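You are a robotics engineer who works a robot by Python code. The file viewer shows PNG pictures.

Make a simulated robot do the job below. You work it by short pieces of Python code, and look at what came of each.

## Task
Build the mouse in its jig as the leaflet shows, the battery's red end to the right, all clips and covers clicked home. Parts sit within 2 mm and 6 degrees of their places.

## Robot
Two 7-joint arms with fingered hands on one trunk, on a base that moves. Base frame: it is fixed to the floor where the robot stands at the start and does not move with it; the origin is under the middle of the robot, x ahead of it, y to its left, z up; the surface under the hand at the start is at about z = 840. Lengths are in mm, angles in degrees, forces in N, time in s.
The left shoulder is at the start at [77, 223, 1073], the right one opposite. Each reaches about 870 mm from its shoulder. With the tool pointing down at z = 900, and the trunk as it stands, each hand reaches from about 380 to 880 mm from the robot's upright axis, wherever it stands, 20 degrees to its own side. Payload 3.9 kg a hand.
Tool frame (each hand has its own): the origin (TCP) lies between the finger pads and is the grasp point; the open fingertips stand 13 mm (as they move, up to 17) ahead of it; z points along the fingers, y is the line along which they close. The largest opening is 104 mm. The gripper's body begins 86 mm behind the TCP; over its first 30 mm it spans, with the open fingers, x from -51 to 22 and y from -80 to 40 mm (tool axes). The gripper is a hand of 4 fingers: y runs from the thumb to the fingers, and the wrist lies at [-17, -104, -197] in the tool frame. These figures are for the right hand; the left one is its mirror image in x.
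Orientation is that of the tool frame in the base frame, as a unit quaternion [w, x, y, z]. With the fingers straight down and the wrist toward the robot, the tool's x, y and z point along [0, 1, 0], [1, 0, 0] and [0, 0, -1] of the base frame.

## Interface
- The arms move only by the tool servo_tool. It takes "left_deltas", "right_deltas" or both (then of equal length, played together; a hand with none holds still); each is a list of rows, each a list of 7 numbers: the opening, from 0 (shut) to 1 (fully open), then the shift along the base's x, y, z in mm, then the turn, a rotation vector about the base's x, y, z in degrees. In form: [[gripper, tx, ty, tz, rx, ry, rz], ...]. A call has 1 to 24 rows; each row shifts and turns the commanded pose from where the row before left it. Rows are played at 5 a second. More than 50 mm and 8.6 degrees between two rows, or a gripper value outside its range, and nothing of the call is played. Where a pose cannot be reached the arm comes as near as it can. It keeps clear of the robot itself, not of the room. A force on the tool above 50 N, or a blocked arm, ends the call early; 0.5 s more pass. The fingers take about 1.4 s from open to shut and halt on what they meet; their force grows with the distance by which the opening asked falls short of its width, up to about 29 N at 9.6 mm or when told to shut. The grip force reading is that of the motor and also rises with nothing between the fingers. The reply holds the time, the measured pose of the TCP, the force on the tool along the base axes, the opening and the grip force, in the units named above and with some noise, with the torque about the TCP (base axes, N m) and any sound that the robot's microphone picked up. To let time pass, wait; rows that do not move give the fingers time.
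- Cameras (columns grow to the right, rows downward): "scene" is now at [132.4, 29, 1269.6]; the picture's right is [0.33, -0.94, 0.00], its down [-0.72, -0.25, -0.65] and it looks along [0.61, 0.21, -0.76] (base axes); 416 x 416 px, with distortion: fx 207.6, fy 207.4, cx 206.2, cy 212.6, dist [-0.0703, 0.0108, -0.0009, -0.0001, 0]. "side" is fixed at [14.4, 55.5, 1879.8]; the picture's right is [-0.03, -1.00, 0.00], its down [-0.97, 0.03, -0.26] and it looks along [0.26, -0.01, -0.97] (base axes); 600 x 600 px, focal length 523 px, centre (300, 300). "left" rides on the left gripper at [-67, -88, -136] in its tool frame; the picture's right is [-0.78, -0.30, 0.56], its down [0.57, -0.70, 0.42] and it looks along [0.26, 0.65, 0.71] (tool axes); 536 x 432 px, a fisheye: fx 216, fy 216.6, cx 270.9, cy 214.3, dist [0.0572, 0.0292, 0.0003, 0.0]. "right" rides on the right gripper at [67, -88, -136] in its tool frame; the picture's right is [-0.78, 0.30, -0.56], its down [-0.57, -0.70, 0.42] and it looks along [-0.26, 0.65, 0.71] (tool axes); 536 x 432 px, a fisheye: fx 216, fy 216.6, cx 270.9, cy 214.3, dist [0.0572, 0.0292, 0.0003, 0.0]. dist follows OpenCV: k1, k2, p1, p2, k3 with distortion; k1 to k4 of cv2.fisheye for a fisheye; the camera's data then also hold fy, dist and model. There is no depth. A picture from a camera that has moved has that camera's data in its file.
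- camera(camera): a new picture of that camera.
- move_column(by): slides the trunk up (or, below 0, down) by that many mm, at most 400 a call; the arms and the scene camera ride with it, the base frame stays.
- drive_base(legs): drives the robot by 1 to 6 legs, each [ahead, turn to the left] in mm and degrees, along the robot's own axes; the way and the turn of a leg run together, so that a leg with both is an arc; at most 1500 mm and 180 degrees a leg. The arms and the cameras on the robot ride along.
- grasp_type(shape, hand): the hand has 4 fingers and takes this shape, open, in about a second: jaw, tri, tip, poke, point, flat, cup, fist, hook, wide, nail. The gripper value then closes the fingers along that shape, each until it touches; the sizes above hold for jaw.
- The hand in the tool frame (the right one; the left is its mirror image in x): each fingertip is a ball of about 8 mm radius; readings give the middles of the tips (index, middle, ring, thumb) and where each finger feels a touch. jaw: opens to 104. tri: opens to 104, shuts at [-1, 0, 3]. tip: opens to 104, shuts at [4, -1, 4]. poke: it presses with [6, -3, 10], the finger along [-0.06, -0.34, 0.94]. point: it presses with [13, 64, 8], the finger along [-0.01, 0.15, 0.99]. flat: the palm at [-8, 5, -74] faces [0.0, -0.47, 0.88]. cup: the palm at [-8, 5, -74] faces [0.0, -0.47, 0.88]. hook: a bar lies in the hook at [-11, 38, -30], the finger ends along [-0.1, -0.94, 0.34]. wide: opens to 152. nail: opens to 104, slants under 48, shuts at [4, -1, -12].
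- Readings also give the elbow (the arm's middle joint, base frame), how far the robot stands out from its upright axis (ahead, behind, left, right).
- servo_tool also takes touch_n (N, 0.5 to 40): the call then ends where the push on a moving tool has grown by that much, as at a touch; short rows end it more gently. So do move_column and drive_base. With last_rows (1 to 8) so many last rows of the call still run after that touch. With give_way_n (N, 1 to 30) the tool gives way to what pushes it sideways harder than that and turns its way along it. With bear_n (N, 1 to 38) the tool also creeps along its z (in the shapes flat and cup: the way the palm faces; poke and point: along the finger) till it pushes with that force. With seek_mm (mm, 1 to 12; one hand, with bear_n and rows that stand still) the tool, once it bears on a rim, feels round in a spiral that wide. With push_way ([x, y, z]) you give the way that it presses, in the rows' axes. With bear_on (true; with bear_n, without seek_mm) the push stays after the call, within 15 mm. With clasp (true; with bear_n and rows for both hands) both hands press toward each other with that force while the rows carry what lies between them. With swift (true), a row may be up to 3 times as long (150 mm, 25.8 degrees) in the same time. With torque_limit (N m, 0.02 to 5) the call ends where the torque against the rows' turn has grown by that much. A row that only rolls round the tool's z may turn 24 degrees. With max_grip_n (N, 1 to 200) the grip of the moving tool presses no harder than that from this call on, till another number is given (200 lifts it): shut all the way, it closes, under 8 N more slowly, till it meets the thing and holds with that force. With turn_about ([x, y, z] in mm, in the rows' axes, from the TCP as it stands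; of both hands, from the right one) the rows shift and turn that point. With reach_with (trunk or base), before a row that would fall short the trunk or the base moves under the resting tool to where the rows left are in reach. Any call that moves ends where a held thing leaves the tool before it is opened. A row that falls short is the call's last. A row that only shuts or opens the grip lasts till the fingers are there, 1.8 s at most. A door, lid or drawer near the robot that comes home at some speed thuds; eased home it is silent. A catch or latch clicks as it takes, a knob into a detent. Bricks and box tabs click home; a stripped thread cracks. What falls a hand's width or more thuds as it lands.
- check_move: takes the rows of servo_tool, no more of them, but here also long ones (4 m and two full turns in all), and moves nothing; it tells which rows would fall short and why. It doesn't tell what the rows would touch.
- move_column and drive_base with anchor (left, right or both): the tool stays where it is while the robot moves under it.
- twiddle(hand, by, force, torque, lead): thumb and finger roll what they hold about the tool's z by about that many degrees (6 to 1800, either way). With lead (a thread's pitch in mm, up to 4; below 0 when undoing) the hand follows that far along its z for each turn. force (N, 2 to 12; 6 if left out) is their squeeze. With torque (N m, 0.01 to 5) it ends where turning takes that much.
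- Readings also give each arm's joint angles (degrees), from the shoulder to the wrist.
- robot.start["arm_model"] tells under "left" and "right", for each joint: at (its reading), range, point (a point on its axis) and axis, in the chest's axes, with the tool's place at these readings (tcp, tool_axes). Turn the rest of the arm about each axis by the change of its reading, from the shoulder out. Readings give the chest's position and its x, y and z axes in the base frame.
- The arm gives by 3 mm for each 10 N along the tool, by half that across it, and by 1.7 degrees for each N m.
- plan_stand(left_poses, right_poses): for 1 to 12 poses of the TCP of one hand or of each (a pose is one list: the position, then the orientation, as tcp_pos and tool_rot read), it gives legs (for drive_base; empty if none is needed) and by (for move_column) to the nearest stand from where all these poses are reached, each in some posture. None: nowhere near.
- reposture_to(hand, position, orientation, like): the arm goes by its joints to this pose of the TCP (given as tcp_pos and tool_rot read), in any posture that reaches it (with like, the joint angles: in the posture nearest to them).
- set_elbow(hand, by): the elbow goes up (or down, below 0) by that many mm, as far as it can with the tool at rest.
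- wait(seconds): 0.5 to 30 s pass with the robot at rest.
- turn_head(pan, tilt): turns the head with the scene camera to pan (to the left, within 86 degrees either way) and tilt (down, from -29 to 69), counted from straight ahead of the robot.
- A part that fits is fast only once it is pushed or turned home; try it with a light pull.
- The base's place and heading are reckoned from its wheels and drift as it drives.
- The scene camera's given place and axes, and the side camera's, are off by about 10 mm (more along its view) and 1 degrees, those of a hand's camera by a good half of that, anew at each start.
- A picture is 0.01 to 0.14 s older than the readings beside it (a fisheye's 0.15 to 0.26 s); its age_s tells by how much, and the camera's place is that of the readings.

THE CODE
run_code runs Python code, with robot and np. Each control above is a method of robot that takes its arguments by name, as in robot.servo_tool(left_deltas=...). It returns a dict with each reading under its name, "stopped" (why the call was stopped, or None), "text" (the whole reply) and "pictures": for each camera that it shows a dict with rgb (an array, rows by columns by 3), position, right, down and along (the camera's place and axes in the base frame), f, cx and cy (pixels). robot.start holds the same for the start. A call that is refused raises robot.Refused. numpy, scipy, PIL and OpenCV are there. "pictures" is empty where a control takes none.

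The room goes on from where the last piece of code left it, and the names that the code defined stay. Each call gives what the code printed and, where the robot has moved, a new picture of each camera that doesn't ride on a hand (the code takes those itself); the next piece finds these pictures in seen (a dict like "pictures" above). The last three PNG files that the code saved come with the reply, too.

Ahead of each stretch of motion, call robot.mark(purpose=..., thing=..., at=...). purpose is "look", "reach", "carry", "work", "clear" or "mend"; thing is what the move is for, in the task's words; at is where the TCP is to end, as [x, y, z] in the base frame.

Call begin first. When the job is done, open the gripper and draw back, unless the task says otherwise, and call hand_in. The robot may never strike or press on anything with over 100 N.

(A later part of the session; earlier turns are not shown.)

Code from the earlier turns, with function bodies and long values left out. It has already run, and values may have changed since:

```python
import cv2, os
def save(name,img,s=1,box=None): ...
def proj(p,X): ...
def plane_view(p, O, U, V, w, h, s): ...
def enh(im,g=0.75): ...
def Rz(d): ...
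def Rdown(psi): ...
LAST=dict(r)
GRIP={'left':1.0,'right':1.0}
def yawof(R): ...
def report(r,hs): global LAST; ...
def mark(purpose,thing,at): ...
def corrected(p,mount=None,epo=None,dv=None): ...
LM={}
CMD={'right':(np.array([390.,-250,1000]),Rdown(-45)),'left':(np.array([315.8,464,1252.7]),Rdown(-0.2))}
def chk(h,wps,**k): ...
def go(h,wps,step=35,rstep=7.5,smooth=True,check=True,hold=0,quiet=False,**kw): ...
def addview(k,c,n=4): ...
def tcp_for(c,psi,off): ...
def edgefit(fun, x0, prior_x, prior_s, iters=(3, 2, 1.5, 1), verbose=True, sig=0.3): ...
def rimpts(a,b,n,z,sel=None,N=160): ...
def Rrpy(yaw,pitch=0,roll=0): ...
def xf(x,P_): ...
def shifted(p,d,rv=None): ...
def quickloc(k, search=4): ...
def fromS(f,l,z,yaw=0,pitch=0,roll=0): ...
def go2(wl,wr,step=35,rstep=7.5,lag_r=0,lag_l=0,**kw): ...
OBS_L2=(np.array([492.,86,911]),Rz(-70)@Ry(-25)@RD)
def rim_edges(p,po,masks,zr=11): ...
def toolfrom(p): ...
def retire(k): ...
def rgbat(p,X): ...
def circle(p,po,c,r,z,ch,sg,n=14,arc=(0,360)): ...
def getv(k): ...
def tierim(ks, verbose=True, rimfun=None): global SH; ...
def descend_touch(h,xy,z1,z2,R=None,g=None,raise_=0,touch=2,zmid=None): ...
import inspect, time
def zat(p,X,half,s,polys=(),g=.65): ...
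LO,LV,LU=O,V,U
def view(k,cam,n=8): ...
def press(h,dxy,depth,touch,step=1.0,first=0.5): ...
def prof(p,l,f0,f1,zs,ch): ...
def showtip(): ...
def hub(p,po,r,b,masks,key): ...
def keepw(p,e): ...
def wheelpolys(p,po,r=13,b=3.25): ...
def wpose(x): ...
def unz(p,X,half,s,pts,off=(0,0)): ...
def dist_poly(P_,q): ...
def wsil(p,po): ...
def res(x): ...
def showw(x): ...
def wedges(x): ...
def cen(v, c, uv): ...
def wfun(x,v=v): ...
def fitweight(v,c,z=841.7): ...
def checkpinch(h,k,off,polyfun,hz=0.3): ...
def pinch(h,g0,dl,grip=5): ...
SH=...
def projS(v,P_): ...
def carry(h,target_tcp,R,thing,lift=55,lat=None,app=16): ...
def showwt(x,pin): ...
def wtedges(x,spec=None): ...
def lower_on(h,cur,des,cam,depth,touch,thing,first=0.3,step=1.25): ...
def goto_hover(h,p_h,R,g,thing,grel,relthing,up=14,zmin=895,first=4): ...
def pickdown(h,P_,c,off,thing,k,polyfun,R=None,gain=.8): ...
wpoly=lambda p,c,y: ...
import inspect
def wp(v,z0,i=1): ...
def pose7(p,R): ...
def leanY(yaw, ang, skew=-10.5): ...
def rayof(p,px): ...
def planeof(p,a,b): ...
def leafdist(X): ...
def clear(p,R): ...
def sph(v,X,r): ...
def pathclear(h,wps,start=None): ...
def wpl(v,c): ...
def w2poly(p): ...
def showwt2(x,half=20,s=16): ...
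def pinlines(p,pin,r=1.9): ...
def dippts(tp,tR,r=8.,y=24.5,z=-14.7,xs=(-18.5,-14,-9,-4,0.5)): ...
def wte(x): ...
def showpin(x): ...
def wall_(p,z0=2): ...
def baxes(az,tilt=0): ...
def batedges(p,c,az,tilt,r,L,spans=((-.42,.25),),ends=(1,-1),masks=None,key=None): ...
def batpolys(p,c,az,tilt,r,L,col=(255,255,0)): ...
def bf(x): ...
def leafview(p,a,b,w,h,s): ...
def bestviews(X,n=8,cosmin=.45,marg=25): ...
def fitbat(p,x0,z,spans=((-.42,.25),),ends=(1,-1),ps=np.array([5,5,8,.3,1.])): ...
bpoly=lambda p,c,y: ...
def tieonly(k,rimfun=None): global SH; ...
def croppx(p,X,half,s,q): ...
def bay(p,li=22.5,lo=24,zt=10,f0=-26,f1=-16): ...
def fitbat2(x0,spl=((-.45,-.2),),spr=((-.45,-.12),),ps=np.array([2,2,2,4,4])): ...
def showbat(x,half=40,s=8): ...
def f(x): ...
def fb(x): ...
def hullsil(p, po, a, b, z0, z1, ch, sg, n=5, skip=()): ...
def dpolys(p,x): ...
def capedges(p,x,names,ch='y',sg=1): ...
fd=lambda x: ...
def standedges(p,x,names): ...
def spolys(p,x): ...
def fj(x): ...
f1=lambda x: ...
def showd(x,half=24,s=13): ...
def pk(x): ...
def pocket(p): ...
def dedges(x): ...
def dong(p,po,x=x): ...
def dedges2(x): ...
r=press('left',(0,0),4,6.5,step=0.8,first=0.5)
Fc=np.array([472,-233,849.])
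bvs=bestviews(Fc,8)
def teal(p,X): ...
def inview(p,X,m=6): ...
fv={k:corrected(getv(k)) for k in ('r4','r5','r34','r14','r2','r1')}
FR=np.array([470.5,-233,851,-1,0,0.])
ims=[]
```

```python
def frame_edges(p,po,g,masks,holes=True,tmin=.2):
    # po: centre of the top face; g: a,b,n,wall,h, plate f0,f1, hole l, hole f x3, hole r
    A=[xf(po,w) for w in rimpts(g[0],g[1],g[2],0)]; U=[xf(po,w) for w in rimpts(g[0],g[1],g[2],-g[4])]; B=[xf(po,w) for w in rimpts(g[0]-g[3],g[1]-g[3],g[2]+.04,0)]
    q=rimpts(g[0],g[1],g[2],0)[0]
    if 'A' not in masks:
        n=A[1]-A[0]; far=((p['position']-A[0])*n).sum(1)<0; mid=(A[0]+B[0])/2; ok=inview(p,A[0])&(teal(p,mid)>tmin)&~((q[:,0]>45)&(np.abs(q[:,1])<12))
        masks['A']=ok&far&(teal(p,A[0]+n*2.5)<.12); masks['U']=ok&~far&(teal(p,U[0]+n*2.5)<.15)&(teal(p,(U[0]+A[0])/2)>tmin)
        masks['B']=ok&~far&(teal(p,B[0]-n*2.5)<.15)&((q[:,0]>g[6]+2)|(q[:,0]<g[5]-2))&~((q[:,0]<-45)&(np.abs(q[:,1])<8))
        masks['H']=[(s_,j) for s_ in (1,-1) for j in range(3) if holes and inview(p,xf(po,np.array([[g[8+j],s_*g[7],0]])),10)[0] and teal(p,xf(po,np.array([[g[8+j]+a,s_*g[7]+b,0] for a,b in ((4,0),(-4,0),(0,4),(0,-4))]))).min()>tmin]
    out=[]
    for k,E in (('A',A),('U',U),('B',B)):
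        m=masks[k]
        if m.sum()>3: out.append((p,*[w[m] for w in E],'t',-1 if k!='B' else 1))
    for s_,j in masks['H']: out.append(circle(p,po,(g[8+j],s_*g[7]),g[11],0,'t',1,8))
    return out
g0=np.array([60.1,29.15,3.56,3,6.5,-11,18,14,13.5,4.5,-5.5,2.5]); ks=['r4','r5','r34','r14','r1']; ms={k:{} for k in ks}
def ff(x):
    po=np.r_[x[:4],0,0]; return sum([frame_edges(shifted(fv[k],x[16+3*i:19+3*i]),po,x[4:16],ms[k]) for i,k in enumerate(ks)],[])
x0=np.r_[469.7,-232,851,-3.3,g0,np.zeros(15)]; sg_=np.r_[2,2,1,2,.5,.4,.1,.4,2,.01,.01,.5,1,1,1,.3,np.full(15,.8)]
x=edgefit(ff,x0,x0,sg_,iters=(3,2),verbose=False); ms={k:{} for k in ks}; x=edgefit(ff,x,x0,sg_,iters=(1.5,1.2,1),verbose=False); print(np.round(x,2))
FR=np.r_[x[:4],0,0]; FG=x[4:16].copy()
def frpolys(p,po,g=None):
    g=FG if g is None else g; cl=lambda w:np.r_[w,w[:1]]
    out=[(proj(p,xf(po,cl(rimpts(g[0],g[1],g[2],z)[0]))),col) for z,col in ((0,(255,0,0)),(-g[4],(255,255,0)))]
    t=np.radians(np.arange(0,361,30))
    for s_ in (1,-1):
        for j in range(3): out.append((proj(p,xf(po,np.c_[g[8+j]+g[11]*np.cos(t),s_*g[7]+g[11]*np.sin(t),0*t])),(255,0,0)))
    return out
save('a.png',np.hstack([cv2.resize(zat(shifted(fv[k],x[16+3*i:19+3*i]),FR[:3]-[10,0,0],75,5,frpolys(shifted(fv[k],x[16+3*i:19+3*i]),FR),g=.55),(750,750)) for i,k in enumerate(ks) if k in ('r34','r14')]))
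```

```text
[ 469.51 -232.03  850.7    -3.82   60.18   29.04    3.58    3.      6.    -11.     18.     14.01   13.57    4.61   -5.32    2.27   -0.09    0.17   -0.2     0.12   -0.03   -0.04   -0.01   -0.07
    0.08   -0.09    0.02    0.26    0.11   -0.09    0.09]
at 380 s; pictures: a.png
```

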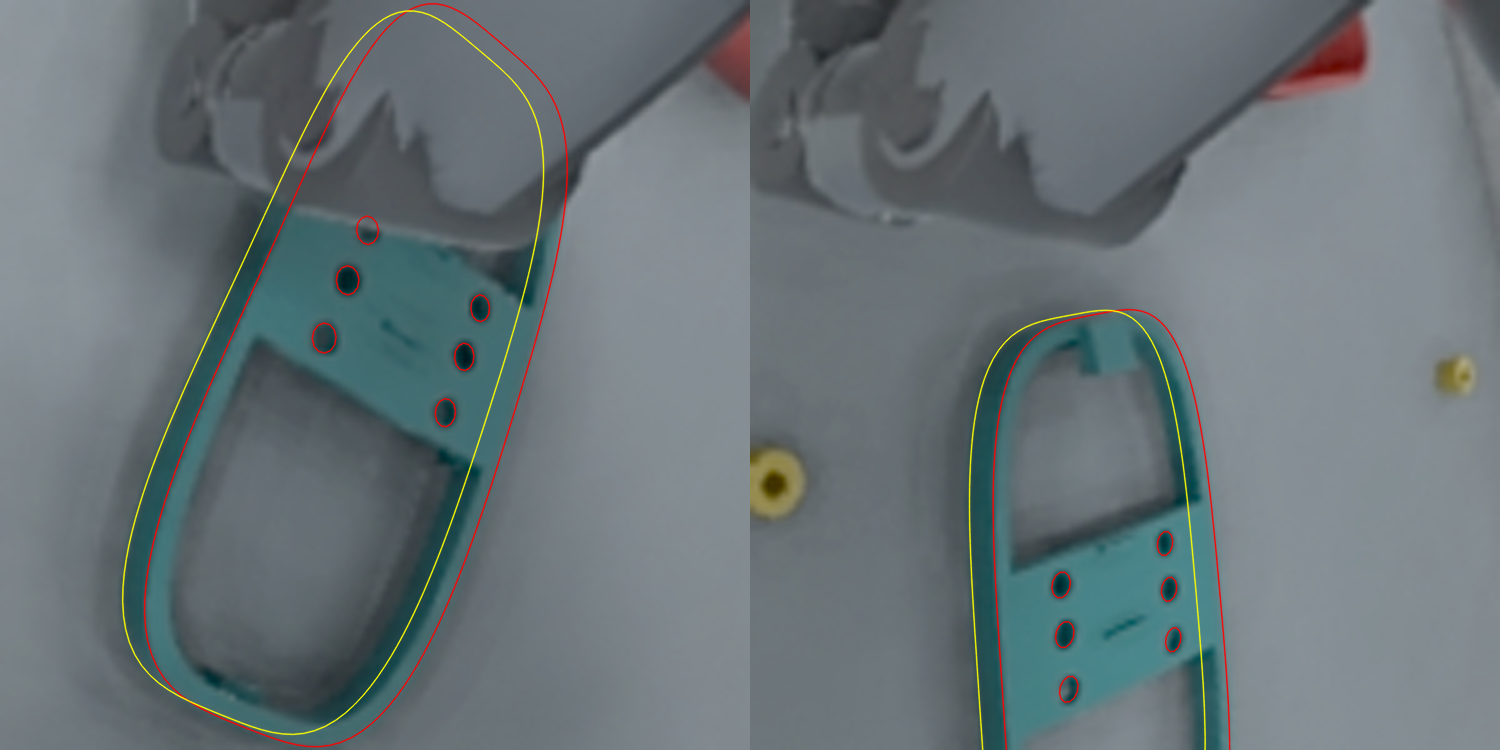

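```python
Bt=np.array([468,190,858.]); bvs=bestviews(Bt,24,cosmin=.5,marg=40); print(bvs)
ims=[cv2.resize(zat(corrected(getv(k)),Bt,int(min(120,62*216/d_)),4,g=.5),(380,380)) for d_,k,_ in bvs[:12]]
for im,(d_,k,_) in zip(ims,bvs): cv2.putText(im,k,(5,15),0,.5,(255,255,0),1)
save('a.png',np.vstack([np.hstack(ims[i:i+4]) for i in (0,4,8)]))
```

```text
[(180, 'l27', [368, 262, 989]), (200, 'l26', [368, 260, 1017]), (216, 'l1', [447, 236, 1068]), (220, 'r57', [318, 96, 988]), (235, 'l85', [336, 343, 977]), (241, 'r62', [278, 110, 983]), (249, 'l75', [263, 220, 997]), (249, 'r70', [293, 96, 1008]), (265, 'r118', [250, 106, 983]), (278, 'r123', [246, 81, 984]), (300, 'l13', [222, 121, 1016]), (325, 'r84', [286, -55, 968]), (335, 'l125', [260, 418, 989]), (335, 'r8', [279, -38, 1014]), (339, 'r26', [387, -111, 992]), (354, 'r13', [270, -42, 1037]), (359, 'r102', [348, -120, 992]), (362, 'l87', [213, -27, 997]), (382, 'l108', [183, -31, 985]), (385, 'l106', [222, -77, 987]), (458, '0left', [397, 120, 1305]), (531, '1right', [138, 39, 1245]), (534, '1left', [191, 284, 1305]), (565, 'r54', [246, -318, 968])]
at 380 s; pictures: a.png
```

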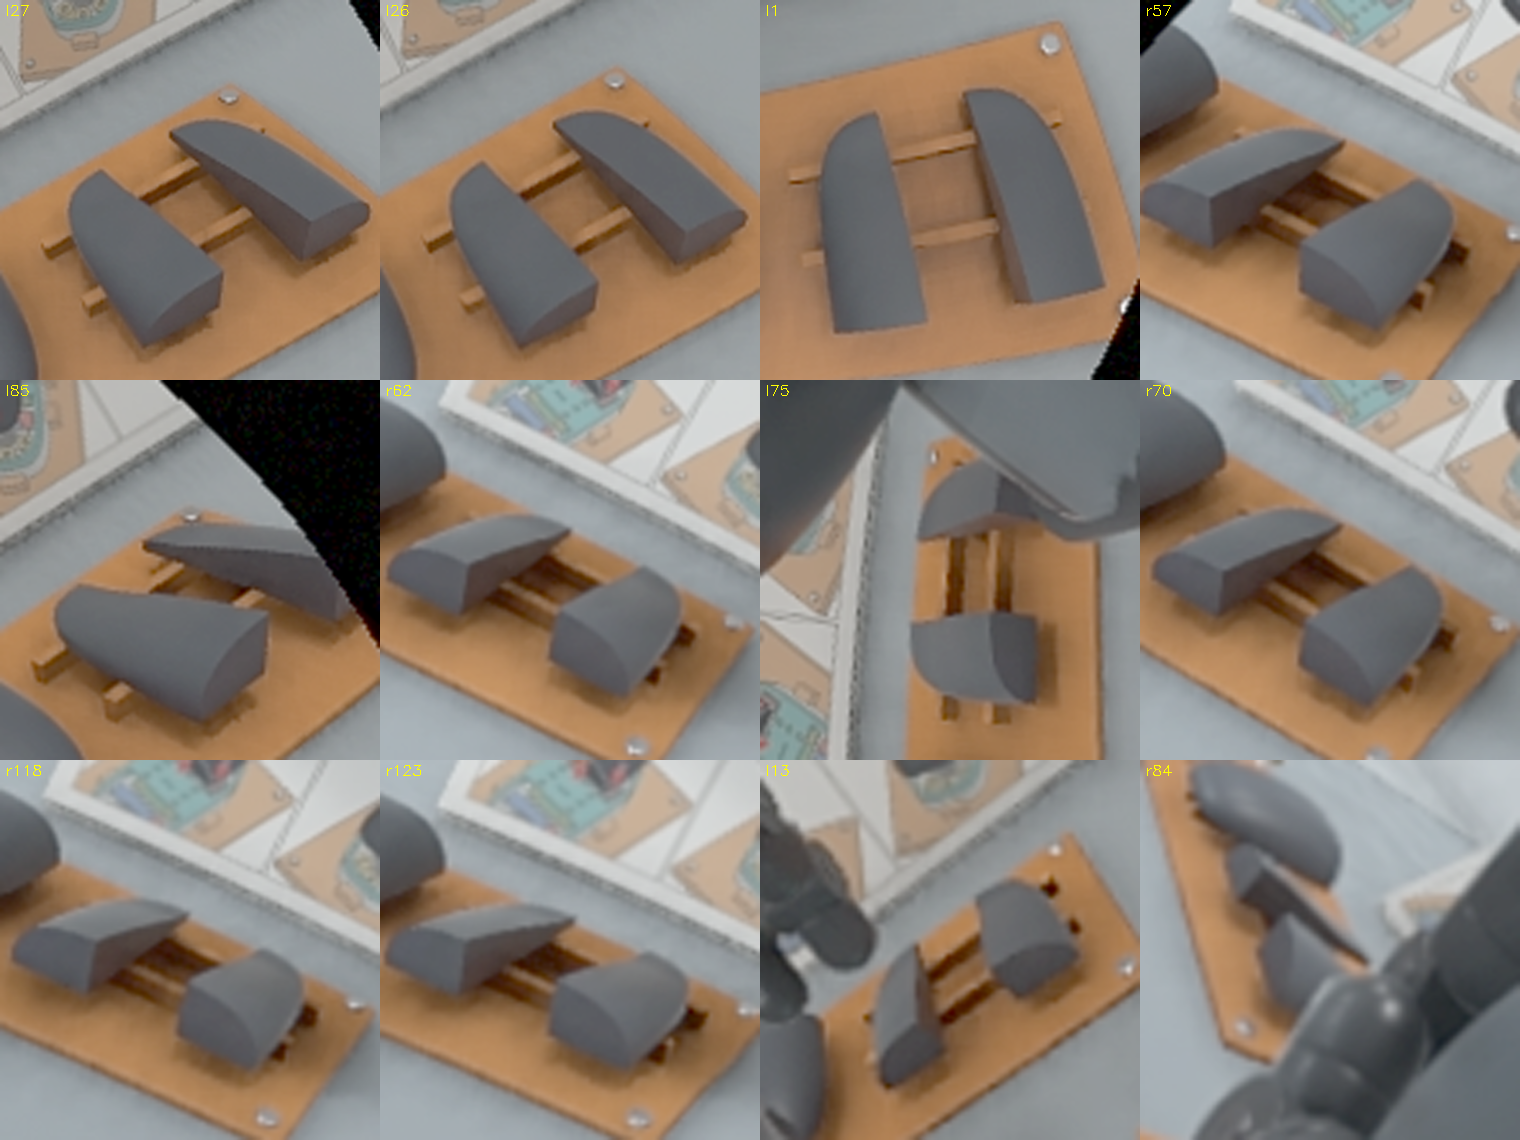

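```python
c=CMD['left'][0].copy(); mark('clear','dongle',c+[0,0,20])
r=robot.servo_tool(left_deltas=[[0,0,0,2.6,0,0,0],[0.125,0,0,0.4,0,0,0],[0.125,0,0,5,0,0,0],[0.125,0,0,13,0,0,0]]); GRIP['left']=0.125; CMD['left']=(c+[0,0,21],CMD['left'][1]); report(r,['left'])
yawF=FR[3]+90-6.5; offF=np.array([4.7,-1,3.5]); hovF=tcp_for(xf(FR,[5,0,17]),yawF,offF)
c=CMD['left'][0]; wl=[(c+[22,14,30],None),(np.array([430,90,918]),OBS_L2[1]),(np.array(OBS_L2[0],float),OBS_L2[1])]
wr=[(np.array([380,-190,892]),Rdown(45),0.8),(hovF+[-4,3,10],yawF,0.72),(hovF,yawF,0.72,12)]
GRIP['right']=1.0; print(chk('left',wl),chk('right',wr+[(hovF-[0,0,18],yawF)]))
mark('reach','teal frame',hovF)
r=robot.grasp_type(shape='tip',hand='right'); report(r,['right'])
r=go2(wl,wr)
time.sleep(.8); P=view('r137','right'); print(LAST['right_fingertips']); Cl=view('l137','left'); Cl=tierim(['l137'])[0]
save('a.png',zat(P,FR[:3],100,6,frpolys(P,FR))); save('b.png',zat(Cl,fromS(0,0,8)[:3],80,8))
```

```text
left t=382.1 p=[317.   32.2 875.5] cam-p=[317.7  34.2 876.1] yaw -79.3 tilt [10.01 -0.27] F=[-0.2 -0.3  0. ] M=[ 0.03  0.02 -0.03] w=13.6 gf=0.0 q [ 118   31 -132  108  -28   -6  134] elb [ 234  369 1321] chest z 1164.1
  >> left joints allow a turn about the tool's z of: [180.0, -30.0]
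9 rows: every row is in reach
14 rows: every row is in reach
True True
right t=383.0 p=[ 298.7 -129.4  872.4] cam-p=[ 297.5 -127.5  873.5] yaw 0.2 tilt [ 0.14 -0.18] F=[ 0.4 -0.   0.4] M=[ 0.    0.   -0.02] w=92.2 gf=0.1 q [-17  21  -5 144  12 -87  16] elb [-109 -174  896] chest z 1165.0
left t=386.2 p=[490.2  86.9 909.8] cam-p=[490.5  87.9 911. ] yaw -70.0 tilt [  8.42 -23.42] F=[-0.2  0.5  0.3] M=[-0.04  0.03  0.01] w=13.6 gf=0.0 q [ 69  48 -86  82 -26  19 101] elb [ 219  508 1124] chest z 1165.0
right t=386.2 p=[ 479.4 -232.9  871.9] cam-p=[ 479.1 -232.9  871.4] yaw 80.0 tilt [0.11 0.18] F=[ 0.8  0.2 -0.4] M=[-0.02 -0.05 -0.01] w=78.1 gf=0.1 q [  36   43   -1   69   77 -100  -74] elb [ 138 -251 1022] chest z 1165.0
  >> left joints allow a turn about the tool's z of: [360.0, -200.0]
  >> right joints allow a turn about the tool's z of: [250.0, -50.0]
r137 dv [-0.03  0.14 -0.42  0.07  0.04  0.04] 60 ['frplate', 'frplate2', 'sFR']
[[10.5, 43.6, 5.1], [-10.6, -2.7, -45.8], [-30.5, -7.2, -54.0], [-0.2, -46.4, 3.6]]
l137 dv [-1.48  0.25  0.56  0.04  0.01 -0.01] 12 ['sFL', 'tNR']
tie [[0.93, 1.0, -0.58]] [55, 66, 154] shell [-0.18 -0.45  0.84 -0.35]
at 386 s; pictures: scene, side, a.png, b.png
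```

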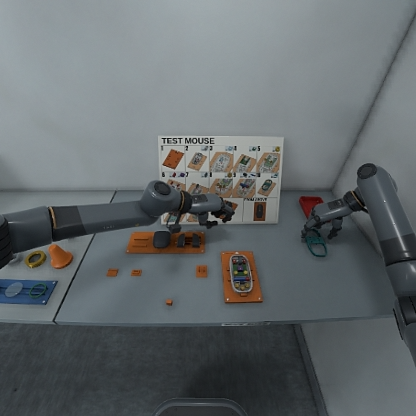

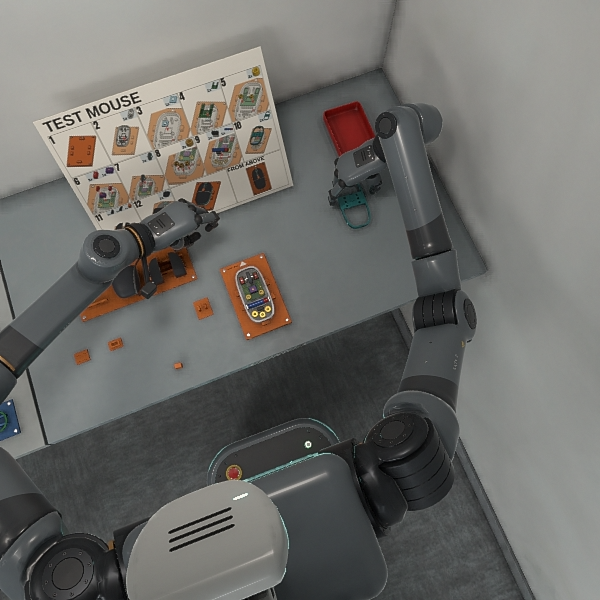

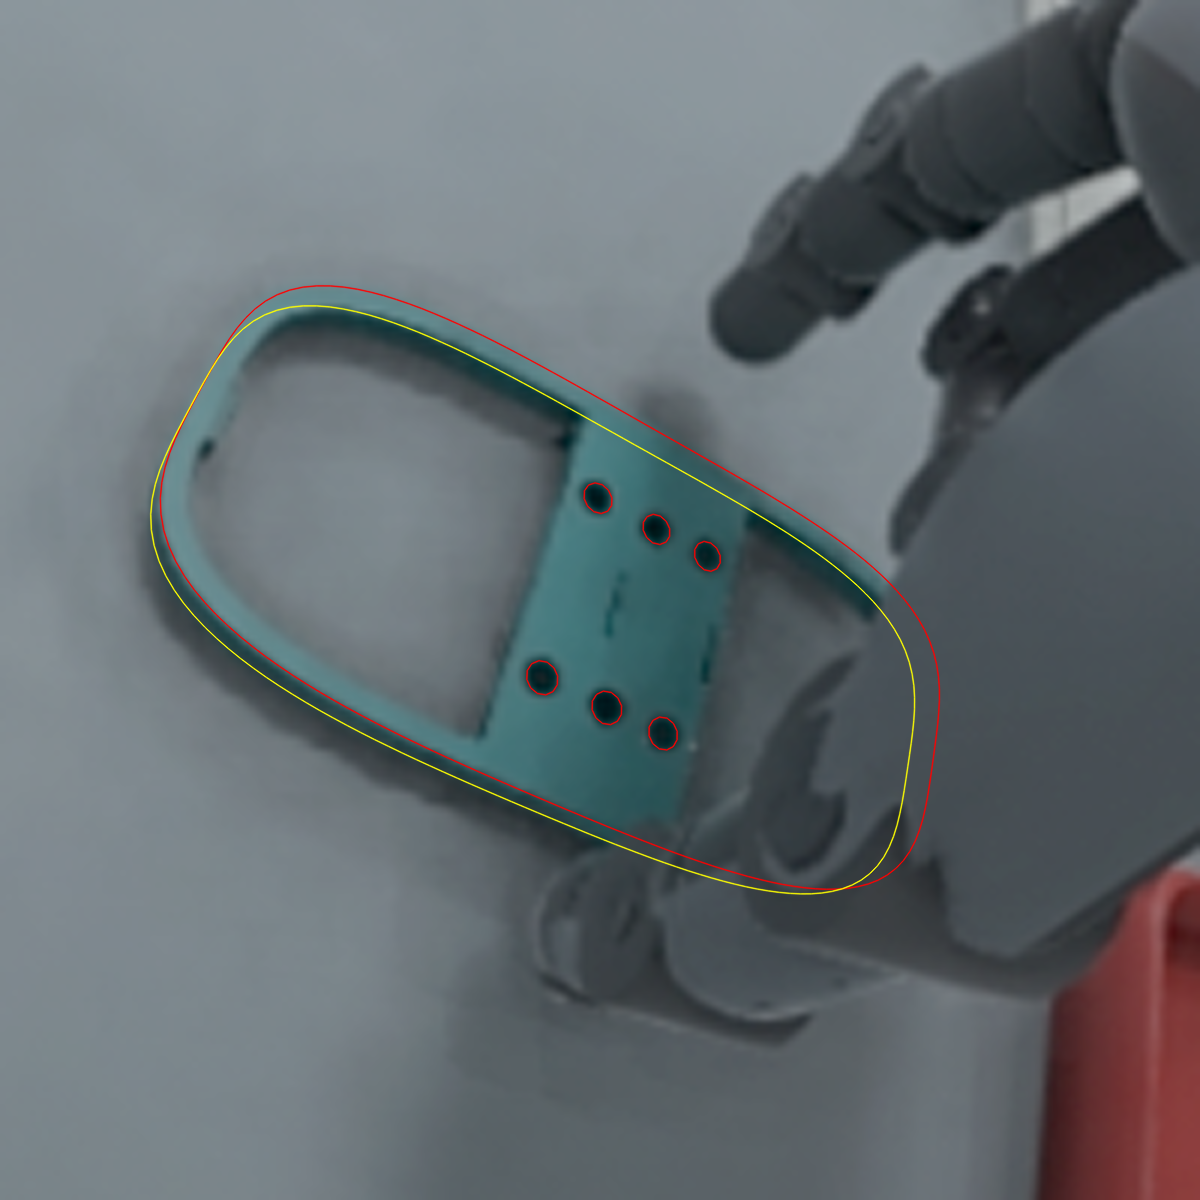

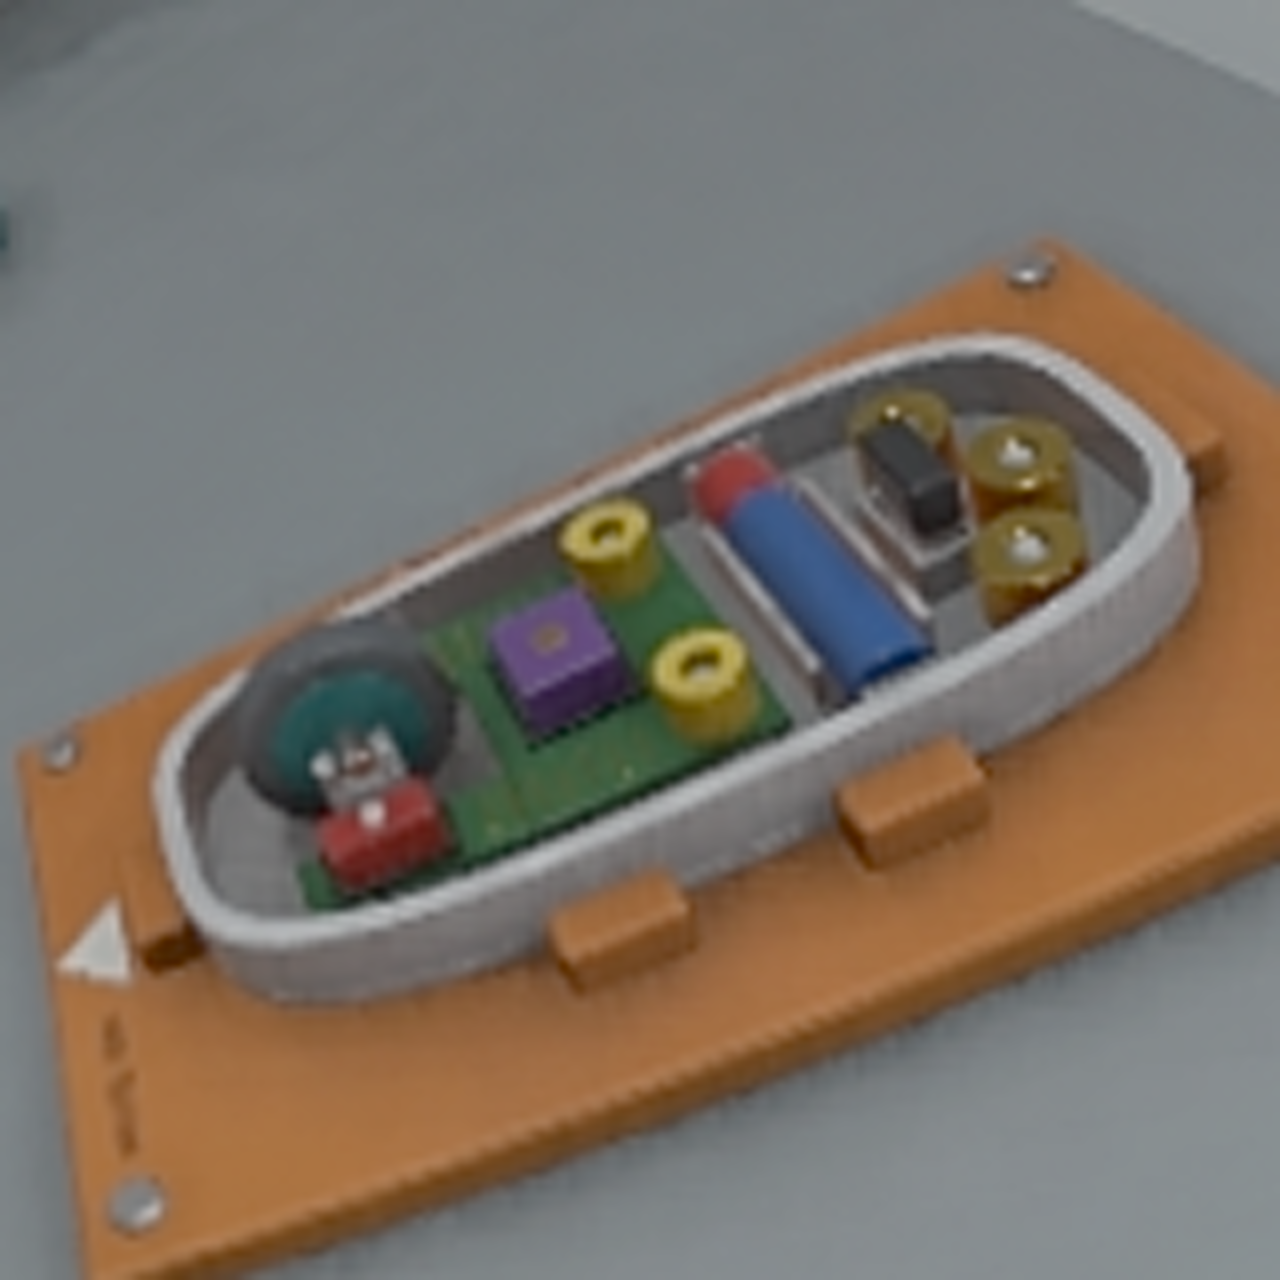

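```python
def tieframe(p,po):
    for it in ((3,2),(1.5,1)):
        m={}; s=edgefit(lambda s:frame_edges(shifted(p,s),po,FG,m),np.zeros(3) if it[0]==3 else s,np.zeros(3),np.ones(3)*1.2,iters=it,verbose=False)
    print('camera shift',np.round(s,2)); return shifted(p,s)
P=tieframe(P,FR); tp,tR=toolfrom(P); offF=np.array([5.0,-1.2,3.8])
d=tcp_for(xf(FR,[5,0,0]),tR,offF)-tp; print(np.round(d,2)); tgt=CMD['right'][0]+d*[.8,.8,1]
mark('reach','teal frame',tgt); r=descend_touch('right',tgt[:2],tgt[2]+3.5,tgt[2]-4,g=0.64,touch=2,zmid=tgt[2]+9)
time.sleep(.3); P=tieframe(view('r138','right'),FR); tp,tR=toolfrom(P); tips=np.array(LAST['right_fingertips']); print(tips[[0,3]])
inF=lambda X:np.round(Rrpy(*FR[3:6]).T@(X-FR[:3]),1); print('balls in frame',[inF(tp+tR@t) for t in tips[[0,3]]])
save('a.png',zat(P,FR[:3],80,7,frpolys(P,FR)+[(sph(P,tp+tR@t,7.3),(0,255,0)) for t in tips[[0,3]]]))
```

```text
camera shift [-0.16 -0.42  0.73]
[  0.9    0.86 -17.23]
right t=388.4 p=[ 478.8 -232.5  853. ] cam-p=[ 479.5 -232.   854.1] yaw 80.0 tilt [0.24 0.13] F=[-0.8 -0.1  0.9] M=[ 0.02 -0.02 -0.02] w=60.5 gf=4.9 q [ 35  42  -1  67  77 -99 -76] elb [ 139 -247 1016] chest z 1165.0
  >> right_touch: [[12.7, 33.6, 9.6], -, -, [3.4, -36.1, 7.9]]
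  >> right joints allow a turn about the tool's z of: [240.0, -40.0]
  >> stopped in row 9 (right hand): the force on the tool changed by as much as was asked; the commanded pose now lies on the row's line, as far along as the tool got
  STOPPED: stopped in row 9 (right hand): the force on the tool changed by as much as was asked; the commanded pose now lies on the row's line, as far along as the tool got
r138 dv [ 0.45  0.04 -0.77  0.08  0.08 -0.03] 57 ['frplate', 'frplate2', 'sFR']
camera shift [-0.18 -0.57  0.81]
[[ 10.1  34.7   4.6]
 [  0.7 -37.1   3.5]]
balls in frame [array([ 3.8, 36. , -1. ]), array([  5.4, -36.4,  -0.2])]
at 388 s; pictures: scene, side, a.png
```

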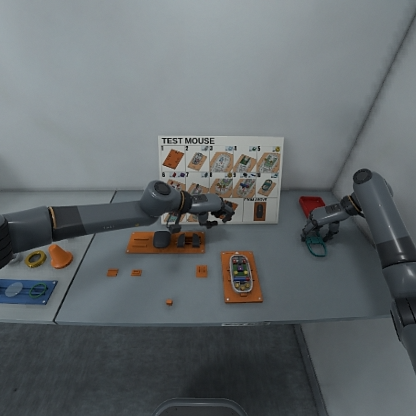

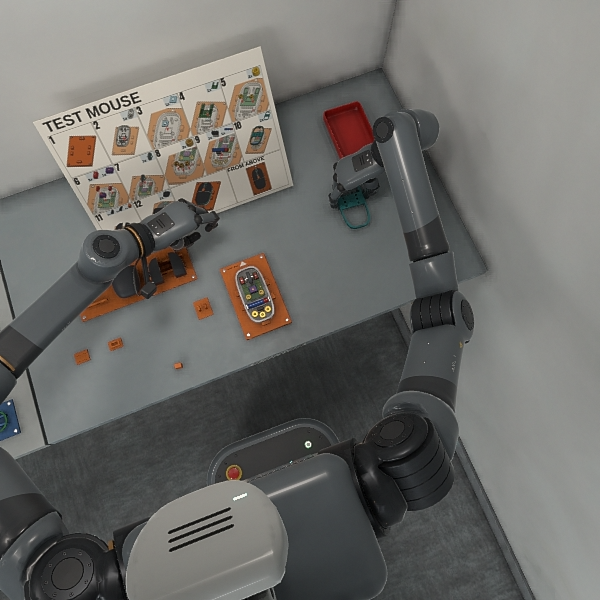

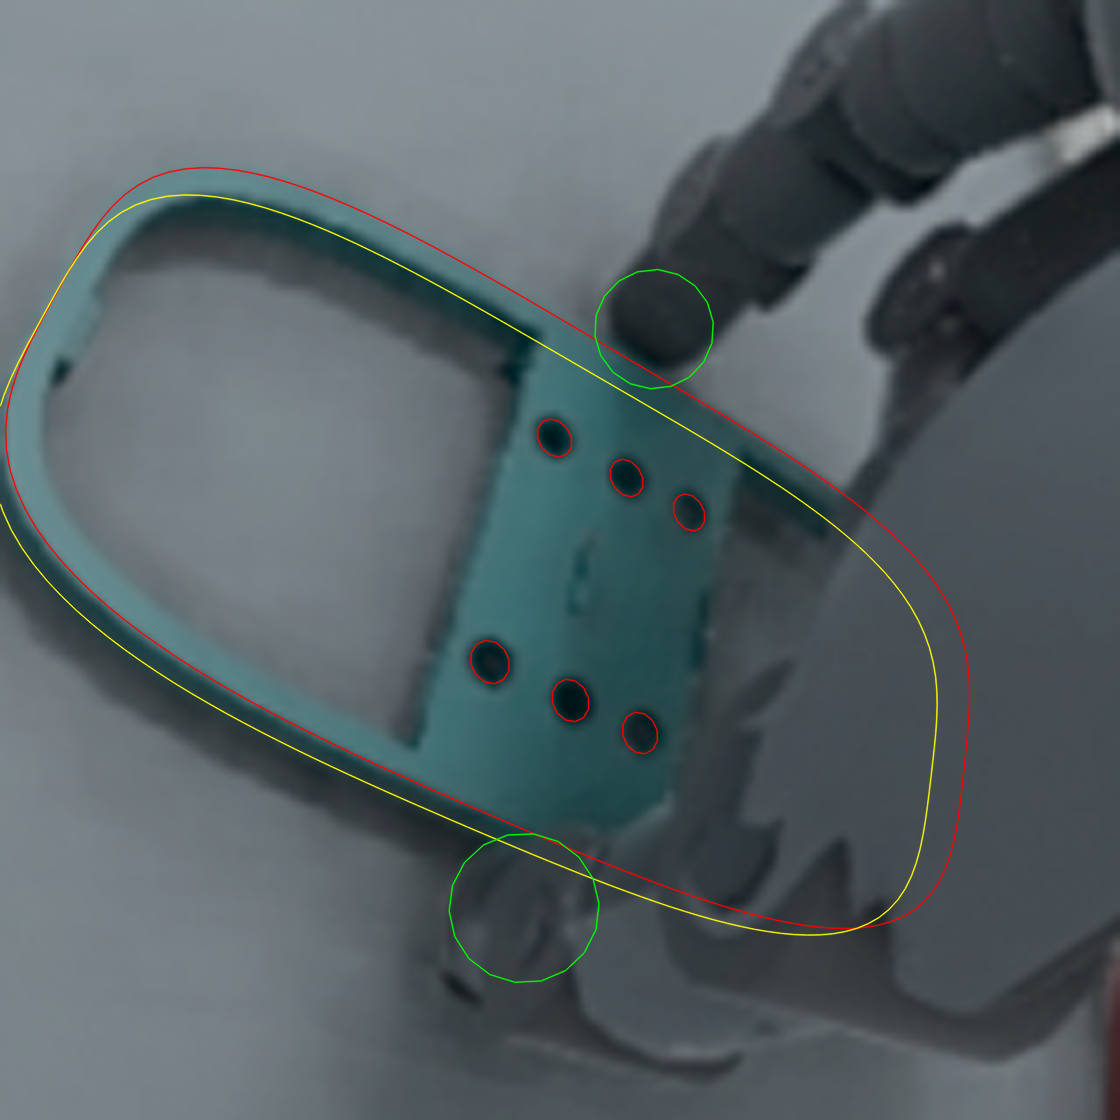

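```python
r=robot.servo_tool(right_deltas=[[0,0,0,0,0,0,0],[0,0,0,0,0,0,0]],max_grip_n=8); GRIP['right']=0; report(r,['right'])
c=CMD['right'][0]; mark('carry','teal frame',c+[0,0,12]); r=go('right',[(c+[0,0,12],None,None,6)],smooth=False,hold=3)
time.sleep(.3); P=view('r139','right'); tp,tR=toolfrom(P); print(LAST['right_fingertips'][::3])
def fitframe(ps,po0,sig=np.array([2,2,2,2,3,3.]),its=((4,3,2),(1.5,1))):
    po=po0.copy()
    for it in its:
        ms=[{} for p in ps]; po=edgefit(lambda x:sum([frame_edges(p,x,FG,m) for p,m in zip(ps,ms)],[]),po,po0,sig,iters=it,verbose=it[-1]==1)
    return po
po=fitframe([P],FR+[0,0,11,0,0,0]); print('in tool',np.round(tR.T@(po[:3]-tp),2),po[3]-yawof(tR))
save('a.png',zat(P,po[:3],80,7,frpolys(P,po)))
```

```text
right t=389.2 p=[ 478.8 -232.6  852.8] cam-p=[ 479.4 -232.1  854. ] yaw 80.0 tilt [0.24 0.18] F=[0.9 1.  1.2] M=[0.02 0.03 0.02] w=52.6 gf=8.1 q [ 35  42  -1  67  77 -99 -76] elb [ 139 -247 1016] chest z 1165.0
  >> left_mean force: [0.0, -0.03, -0.06]
  >> right_mean force: [0.01, 0.35, 1.39]
  >> right_touch: [[10.1, 30.1, 4.9], -, -, [-0.1, -29.0, 2.4]]
  >> right joints allow a turn about the tool's z of: [240.0, -40.0]
right t=390.3 p=[ 480.  -231.8  865.6] cam-p=[ 479.8 -231.2  866.1] yaw 79.9 tilt [0.22 0.14] F=[-0.3 -1.1 -0.2] M=[-0.02  0.02  0.04] w=52.8 gf=8.1 q [  36   42   -1   68   77 -100  -75] elb [ 140 -248 1019] chest z 1165.0
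  >> left_mean force: [0.14, -0.19, -0.01]
  >> right_mean force: [0.19, 0.58, 0.41]
  >> right_touch: [[8.5, 28.8, 4.1], -, -, [0.4, -29.3, 3.1]]
  >> right joints allow a turn about the tool's z of: [250.0, -50.0]
   cmd [ 480.  -231.5  865. ] out [438.0, 534.0]
r139 dv [-0.21  0.01 -0.14  0.01  0.06 -0.02] 59 ['sFR']
[[10.0, 34.0, 4.9], [-1.3, -34.9, 2.5]]
x [ 470.   -229.33  862.94   -2.15   -0.12   -0.17] 
sd [0.1  0.15 0.26 0.24 0.5  0.43]
edges [(35, 35, 0.19), (26, 26, 0.07), (8, 8, 0.12), (8, 8, 0.06), (8, 8, 0.13), (8, 8, 0.21), (8, 8, 0.13), (8, 8, 0.08)]
in tool [9.7  0.13 2.93] -82.07642082064704
at 390 s; pictures: scene, side, a.png
```

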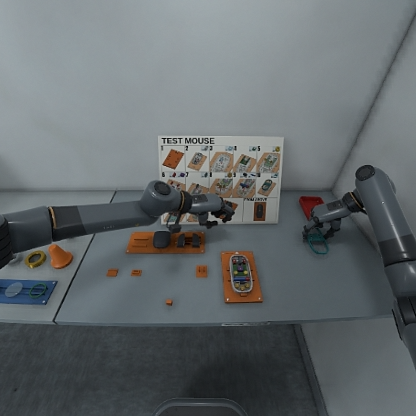

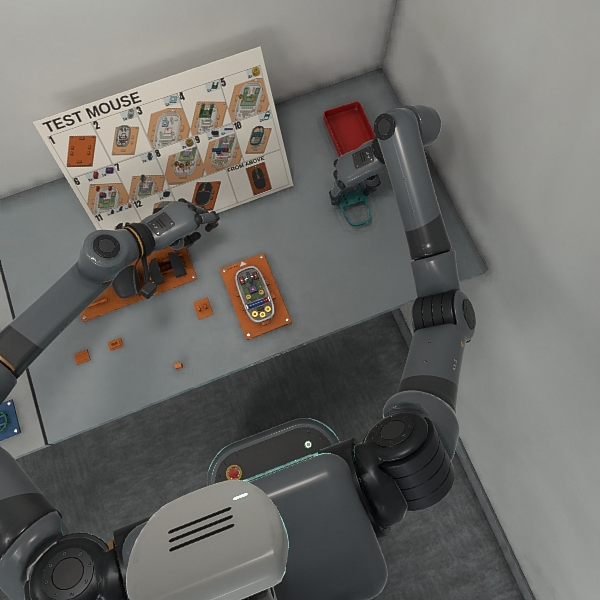

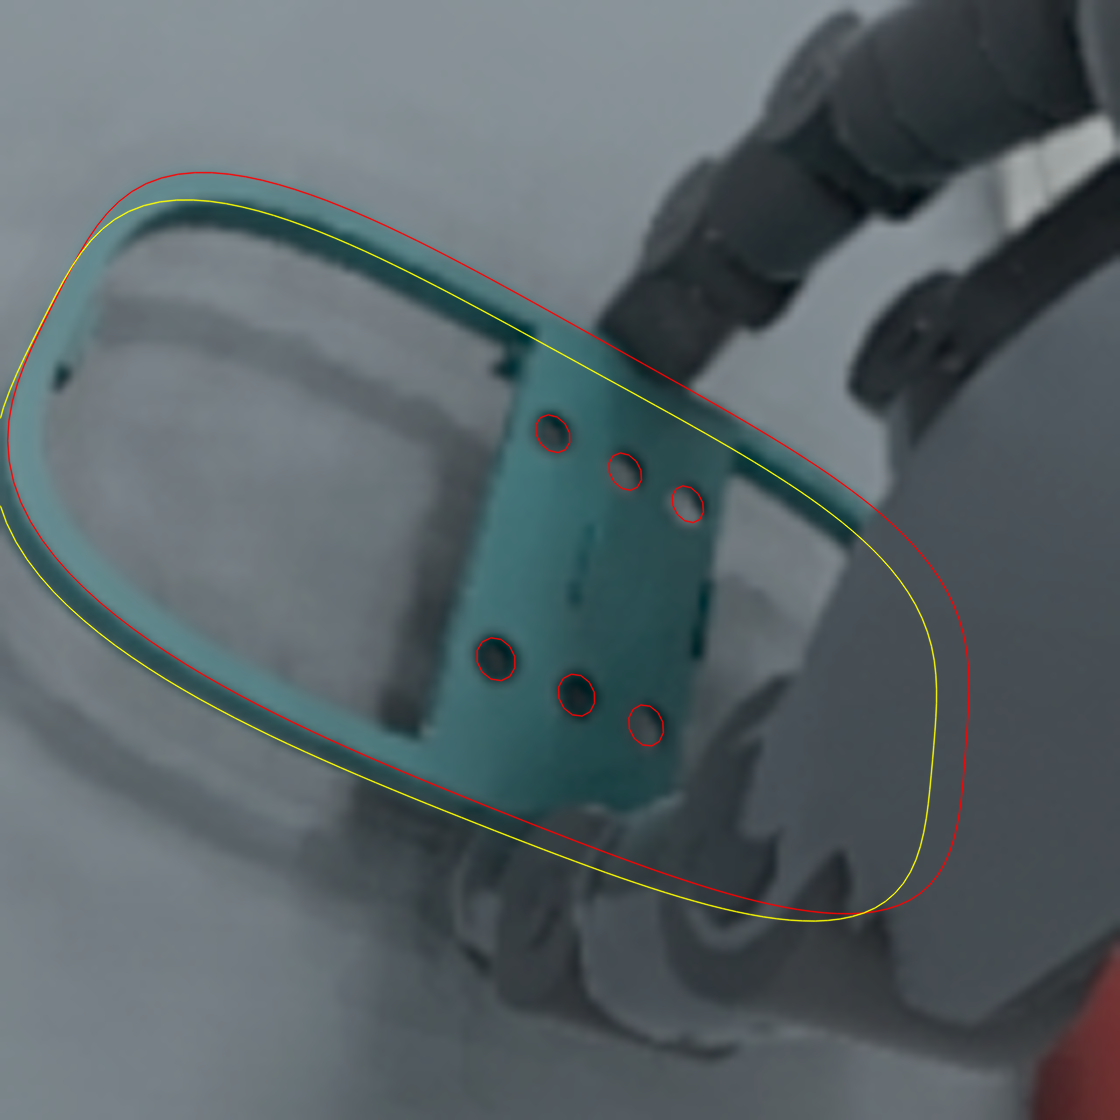

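```python
print(LO,LU,LV)
p=corrected(getv('l88'))
save('a.png',enh(leafview(p,0,0,420,300,3),.8))
save('b.png',enh(P['rgb'],.7),2)
p=corrected(getv('l82'))
save('c.png',enh(leafview(p,0,0,420,300,3),.8))
```

```text
[557.   97.5 841. ] [ 0. -1.  0.] [0.47768149 0.         0.87853309]
at 390 s; pictures: a.png, b.png, c.png
```

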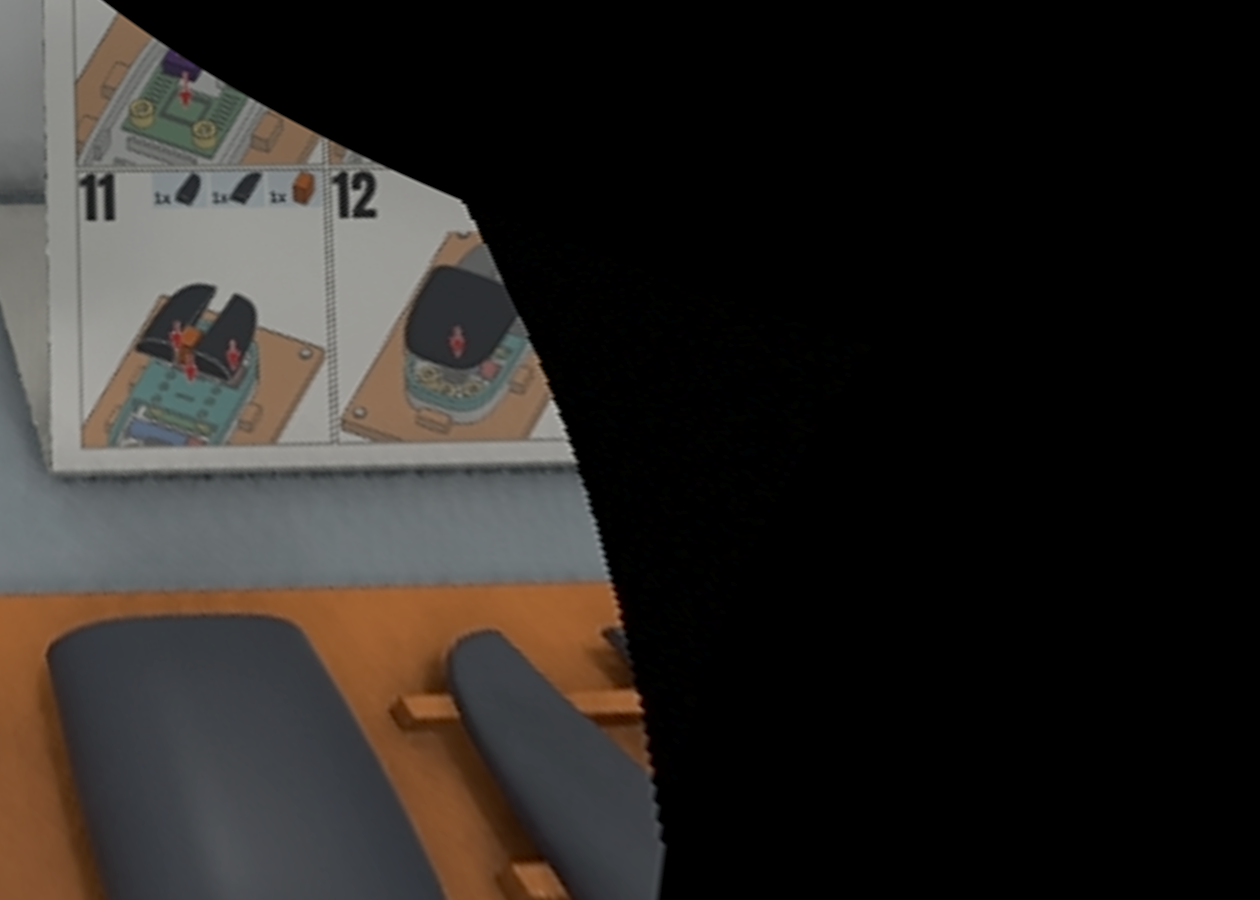

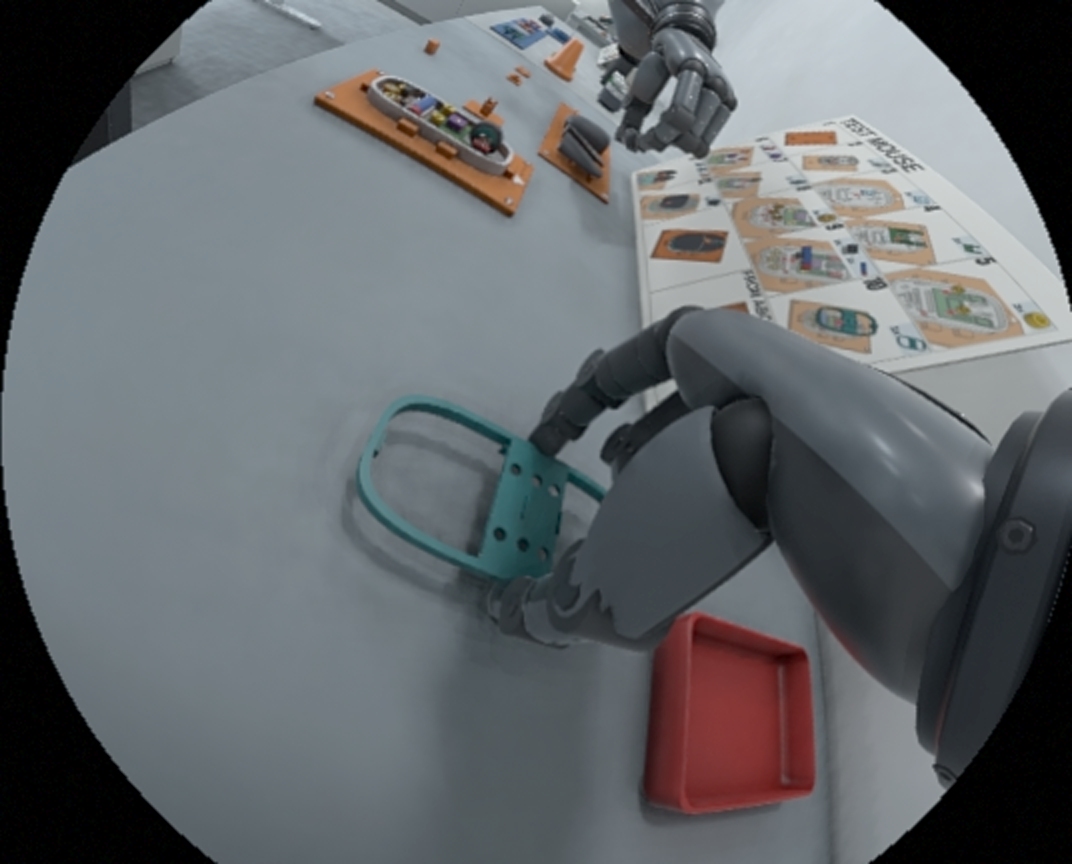

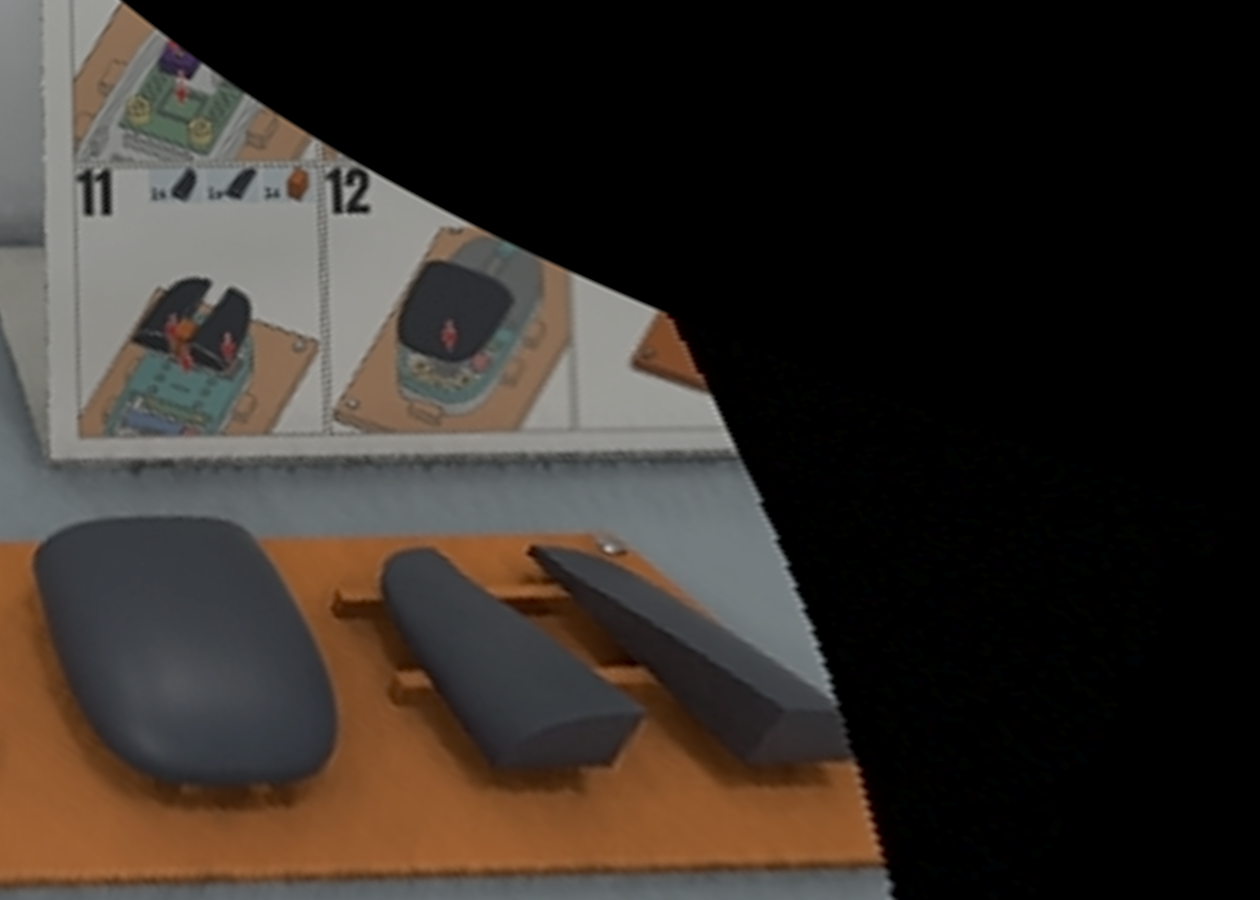

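```python
h='right'
offF=np.array([9.7,0.13,2.93]); RF=Rdown(SH[3]+82.1)
tgt=tcp_for(xf(SH,np.array([0,0,30.])),RF,offF)+[0.3,-1.5,0]
print(tgt)
c=CMD[h][0].copy(); d=tgt-c; d[2]=0; n=d/np.linalg.norm(d)
wps=[(np.r_[(c+n*25)[:2],888],None,None,20),(np.r_[(tgt-n*60)[:2],tgt[2]+24],RF),(np.r_[(tgt-n*8)[:2],tgt[2]+20],RF,None,26),(tgt+[0,0,12],RF,None,12),(tgt,RF,None,6)]
if chk(h,wps):
    mark('carry','teal frame',tgt); r=go(h,wps,hold=3)
    for c_ in ('left','right'): addview(c_[0]+'140',c_,6); quickloc(c_[0]+'140'); retire(c_[0]+'140')
    Cl,Cr=[corrected(getv(k)) for k in ('l140','r140')]
    tp,tR=toolfrom(Cr); po0=np.r_[tp+tR@offF,yawof(tR)-82.08,0,0]
    save('a.png',zat(Cl,po0[:3],110,4,frpolys(Cl,po0))); save('b.png',zat(Cr,po0[:3],110,4,frpolys(Cr,po0)))
```

```text
[354.46742877  33.11921761 882.04294274]
15 rows: every row is in reach
right t=394.0 p=[353.9  31.1 882.8] cam-p=[351.7  32.5 882.9] yaw 83.3 tilt [-0.1   0.11] F=[ 0.4  0.4 -0.2] M=[-0.01 -0.01  0.01] w=53.5 gf=8.4 q [ 18  34 -17 122  69 -91 -35] elb [  68 -223  943] chest z 1166.4
  >> left_mean force: [-0.25, 0.02, -0.17]
  >> right_mean force: [-0.26, -0.02, 0.24]
  >> right_touch: [[8.9, 28.9, 3.7], -, -, [1.5, -28.8, 4.1]]
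  >> right joints allow a turn about the tool's z of: [130.0, -170.0]
   cmd [354.5  33.1 882. ] out [438.0, 447.0]
l140 dv [-1.75  0.    0.78  0.05  0.   -0.01] 12 ['sFL', 'tNR']
r140 dv [ 0.95  0.03 -0.25 -0.05  0.07 -0.05] 9 ['sFR', 'sNL', 'sNR']
at 394 s; pictures: scene, side, a.png, b.png
```

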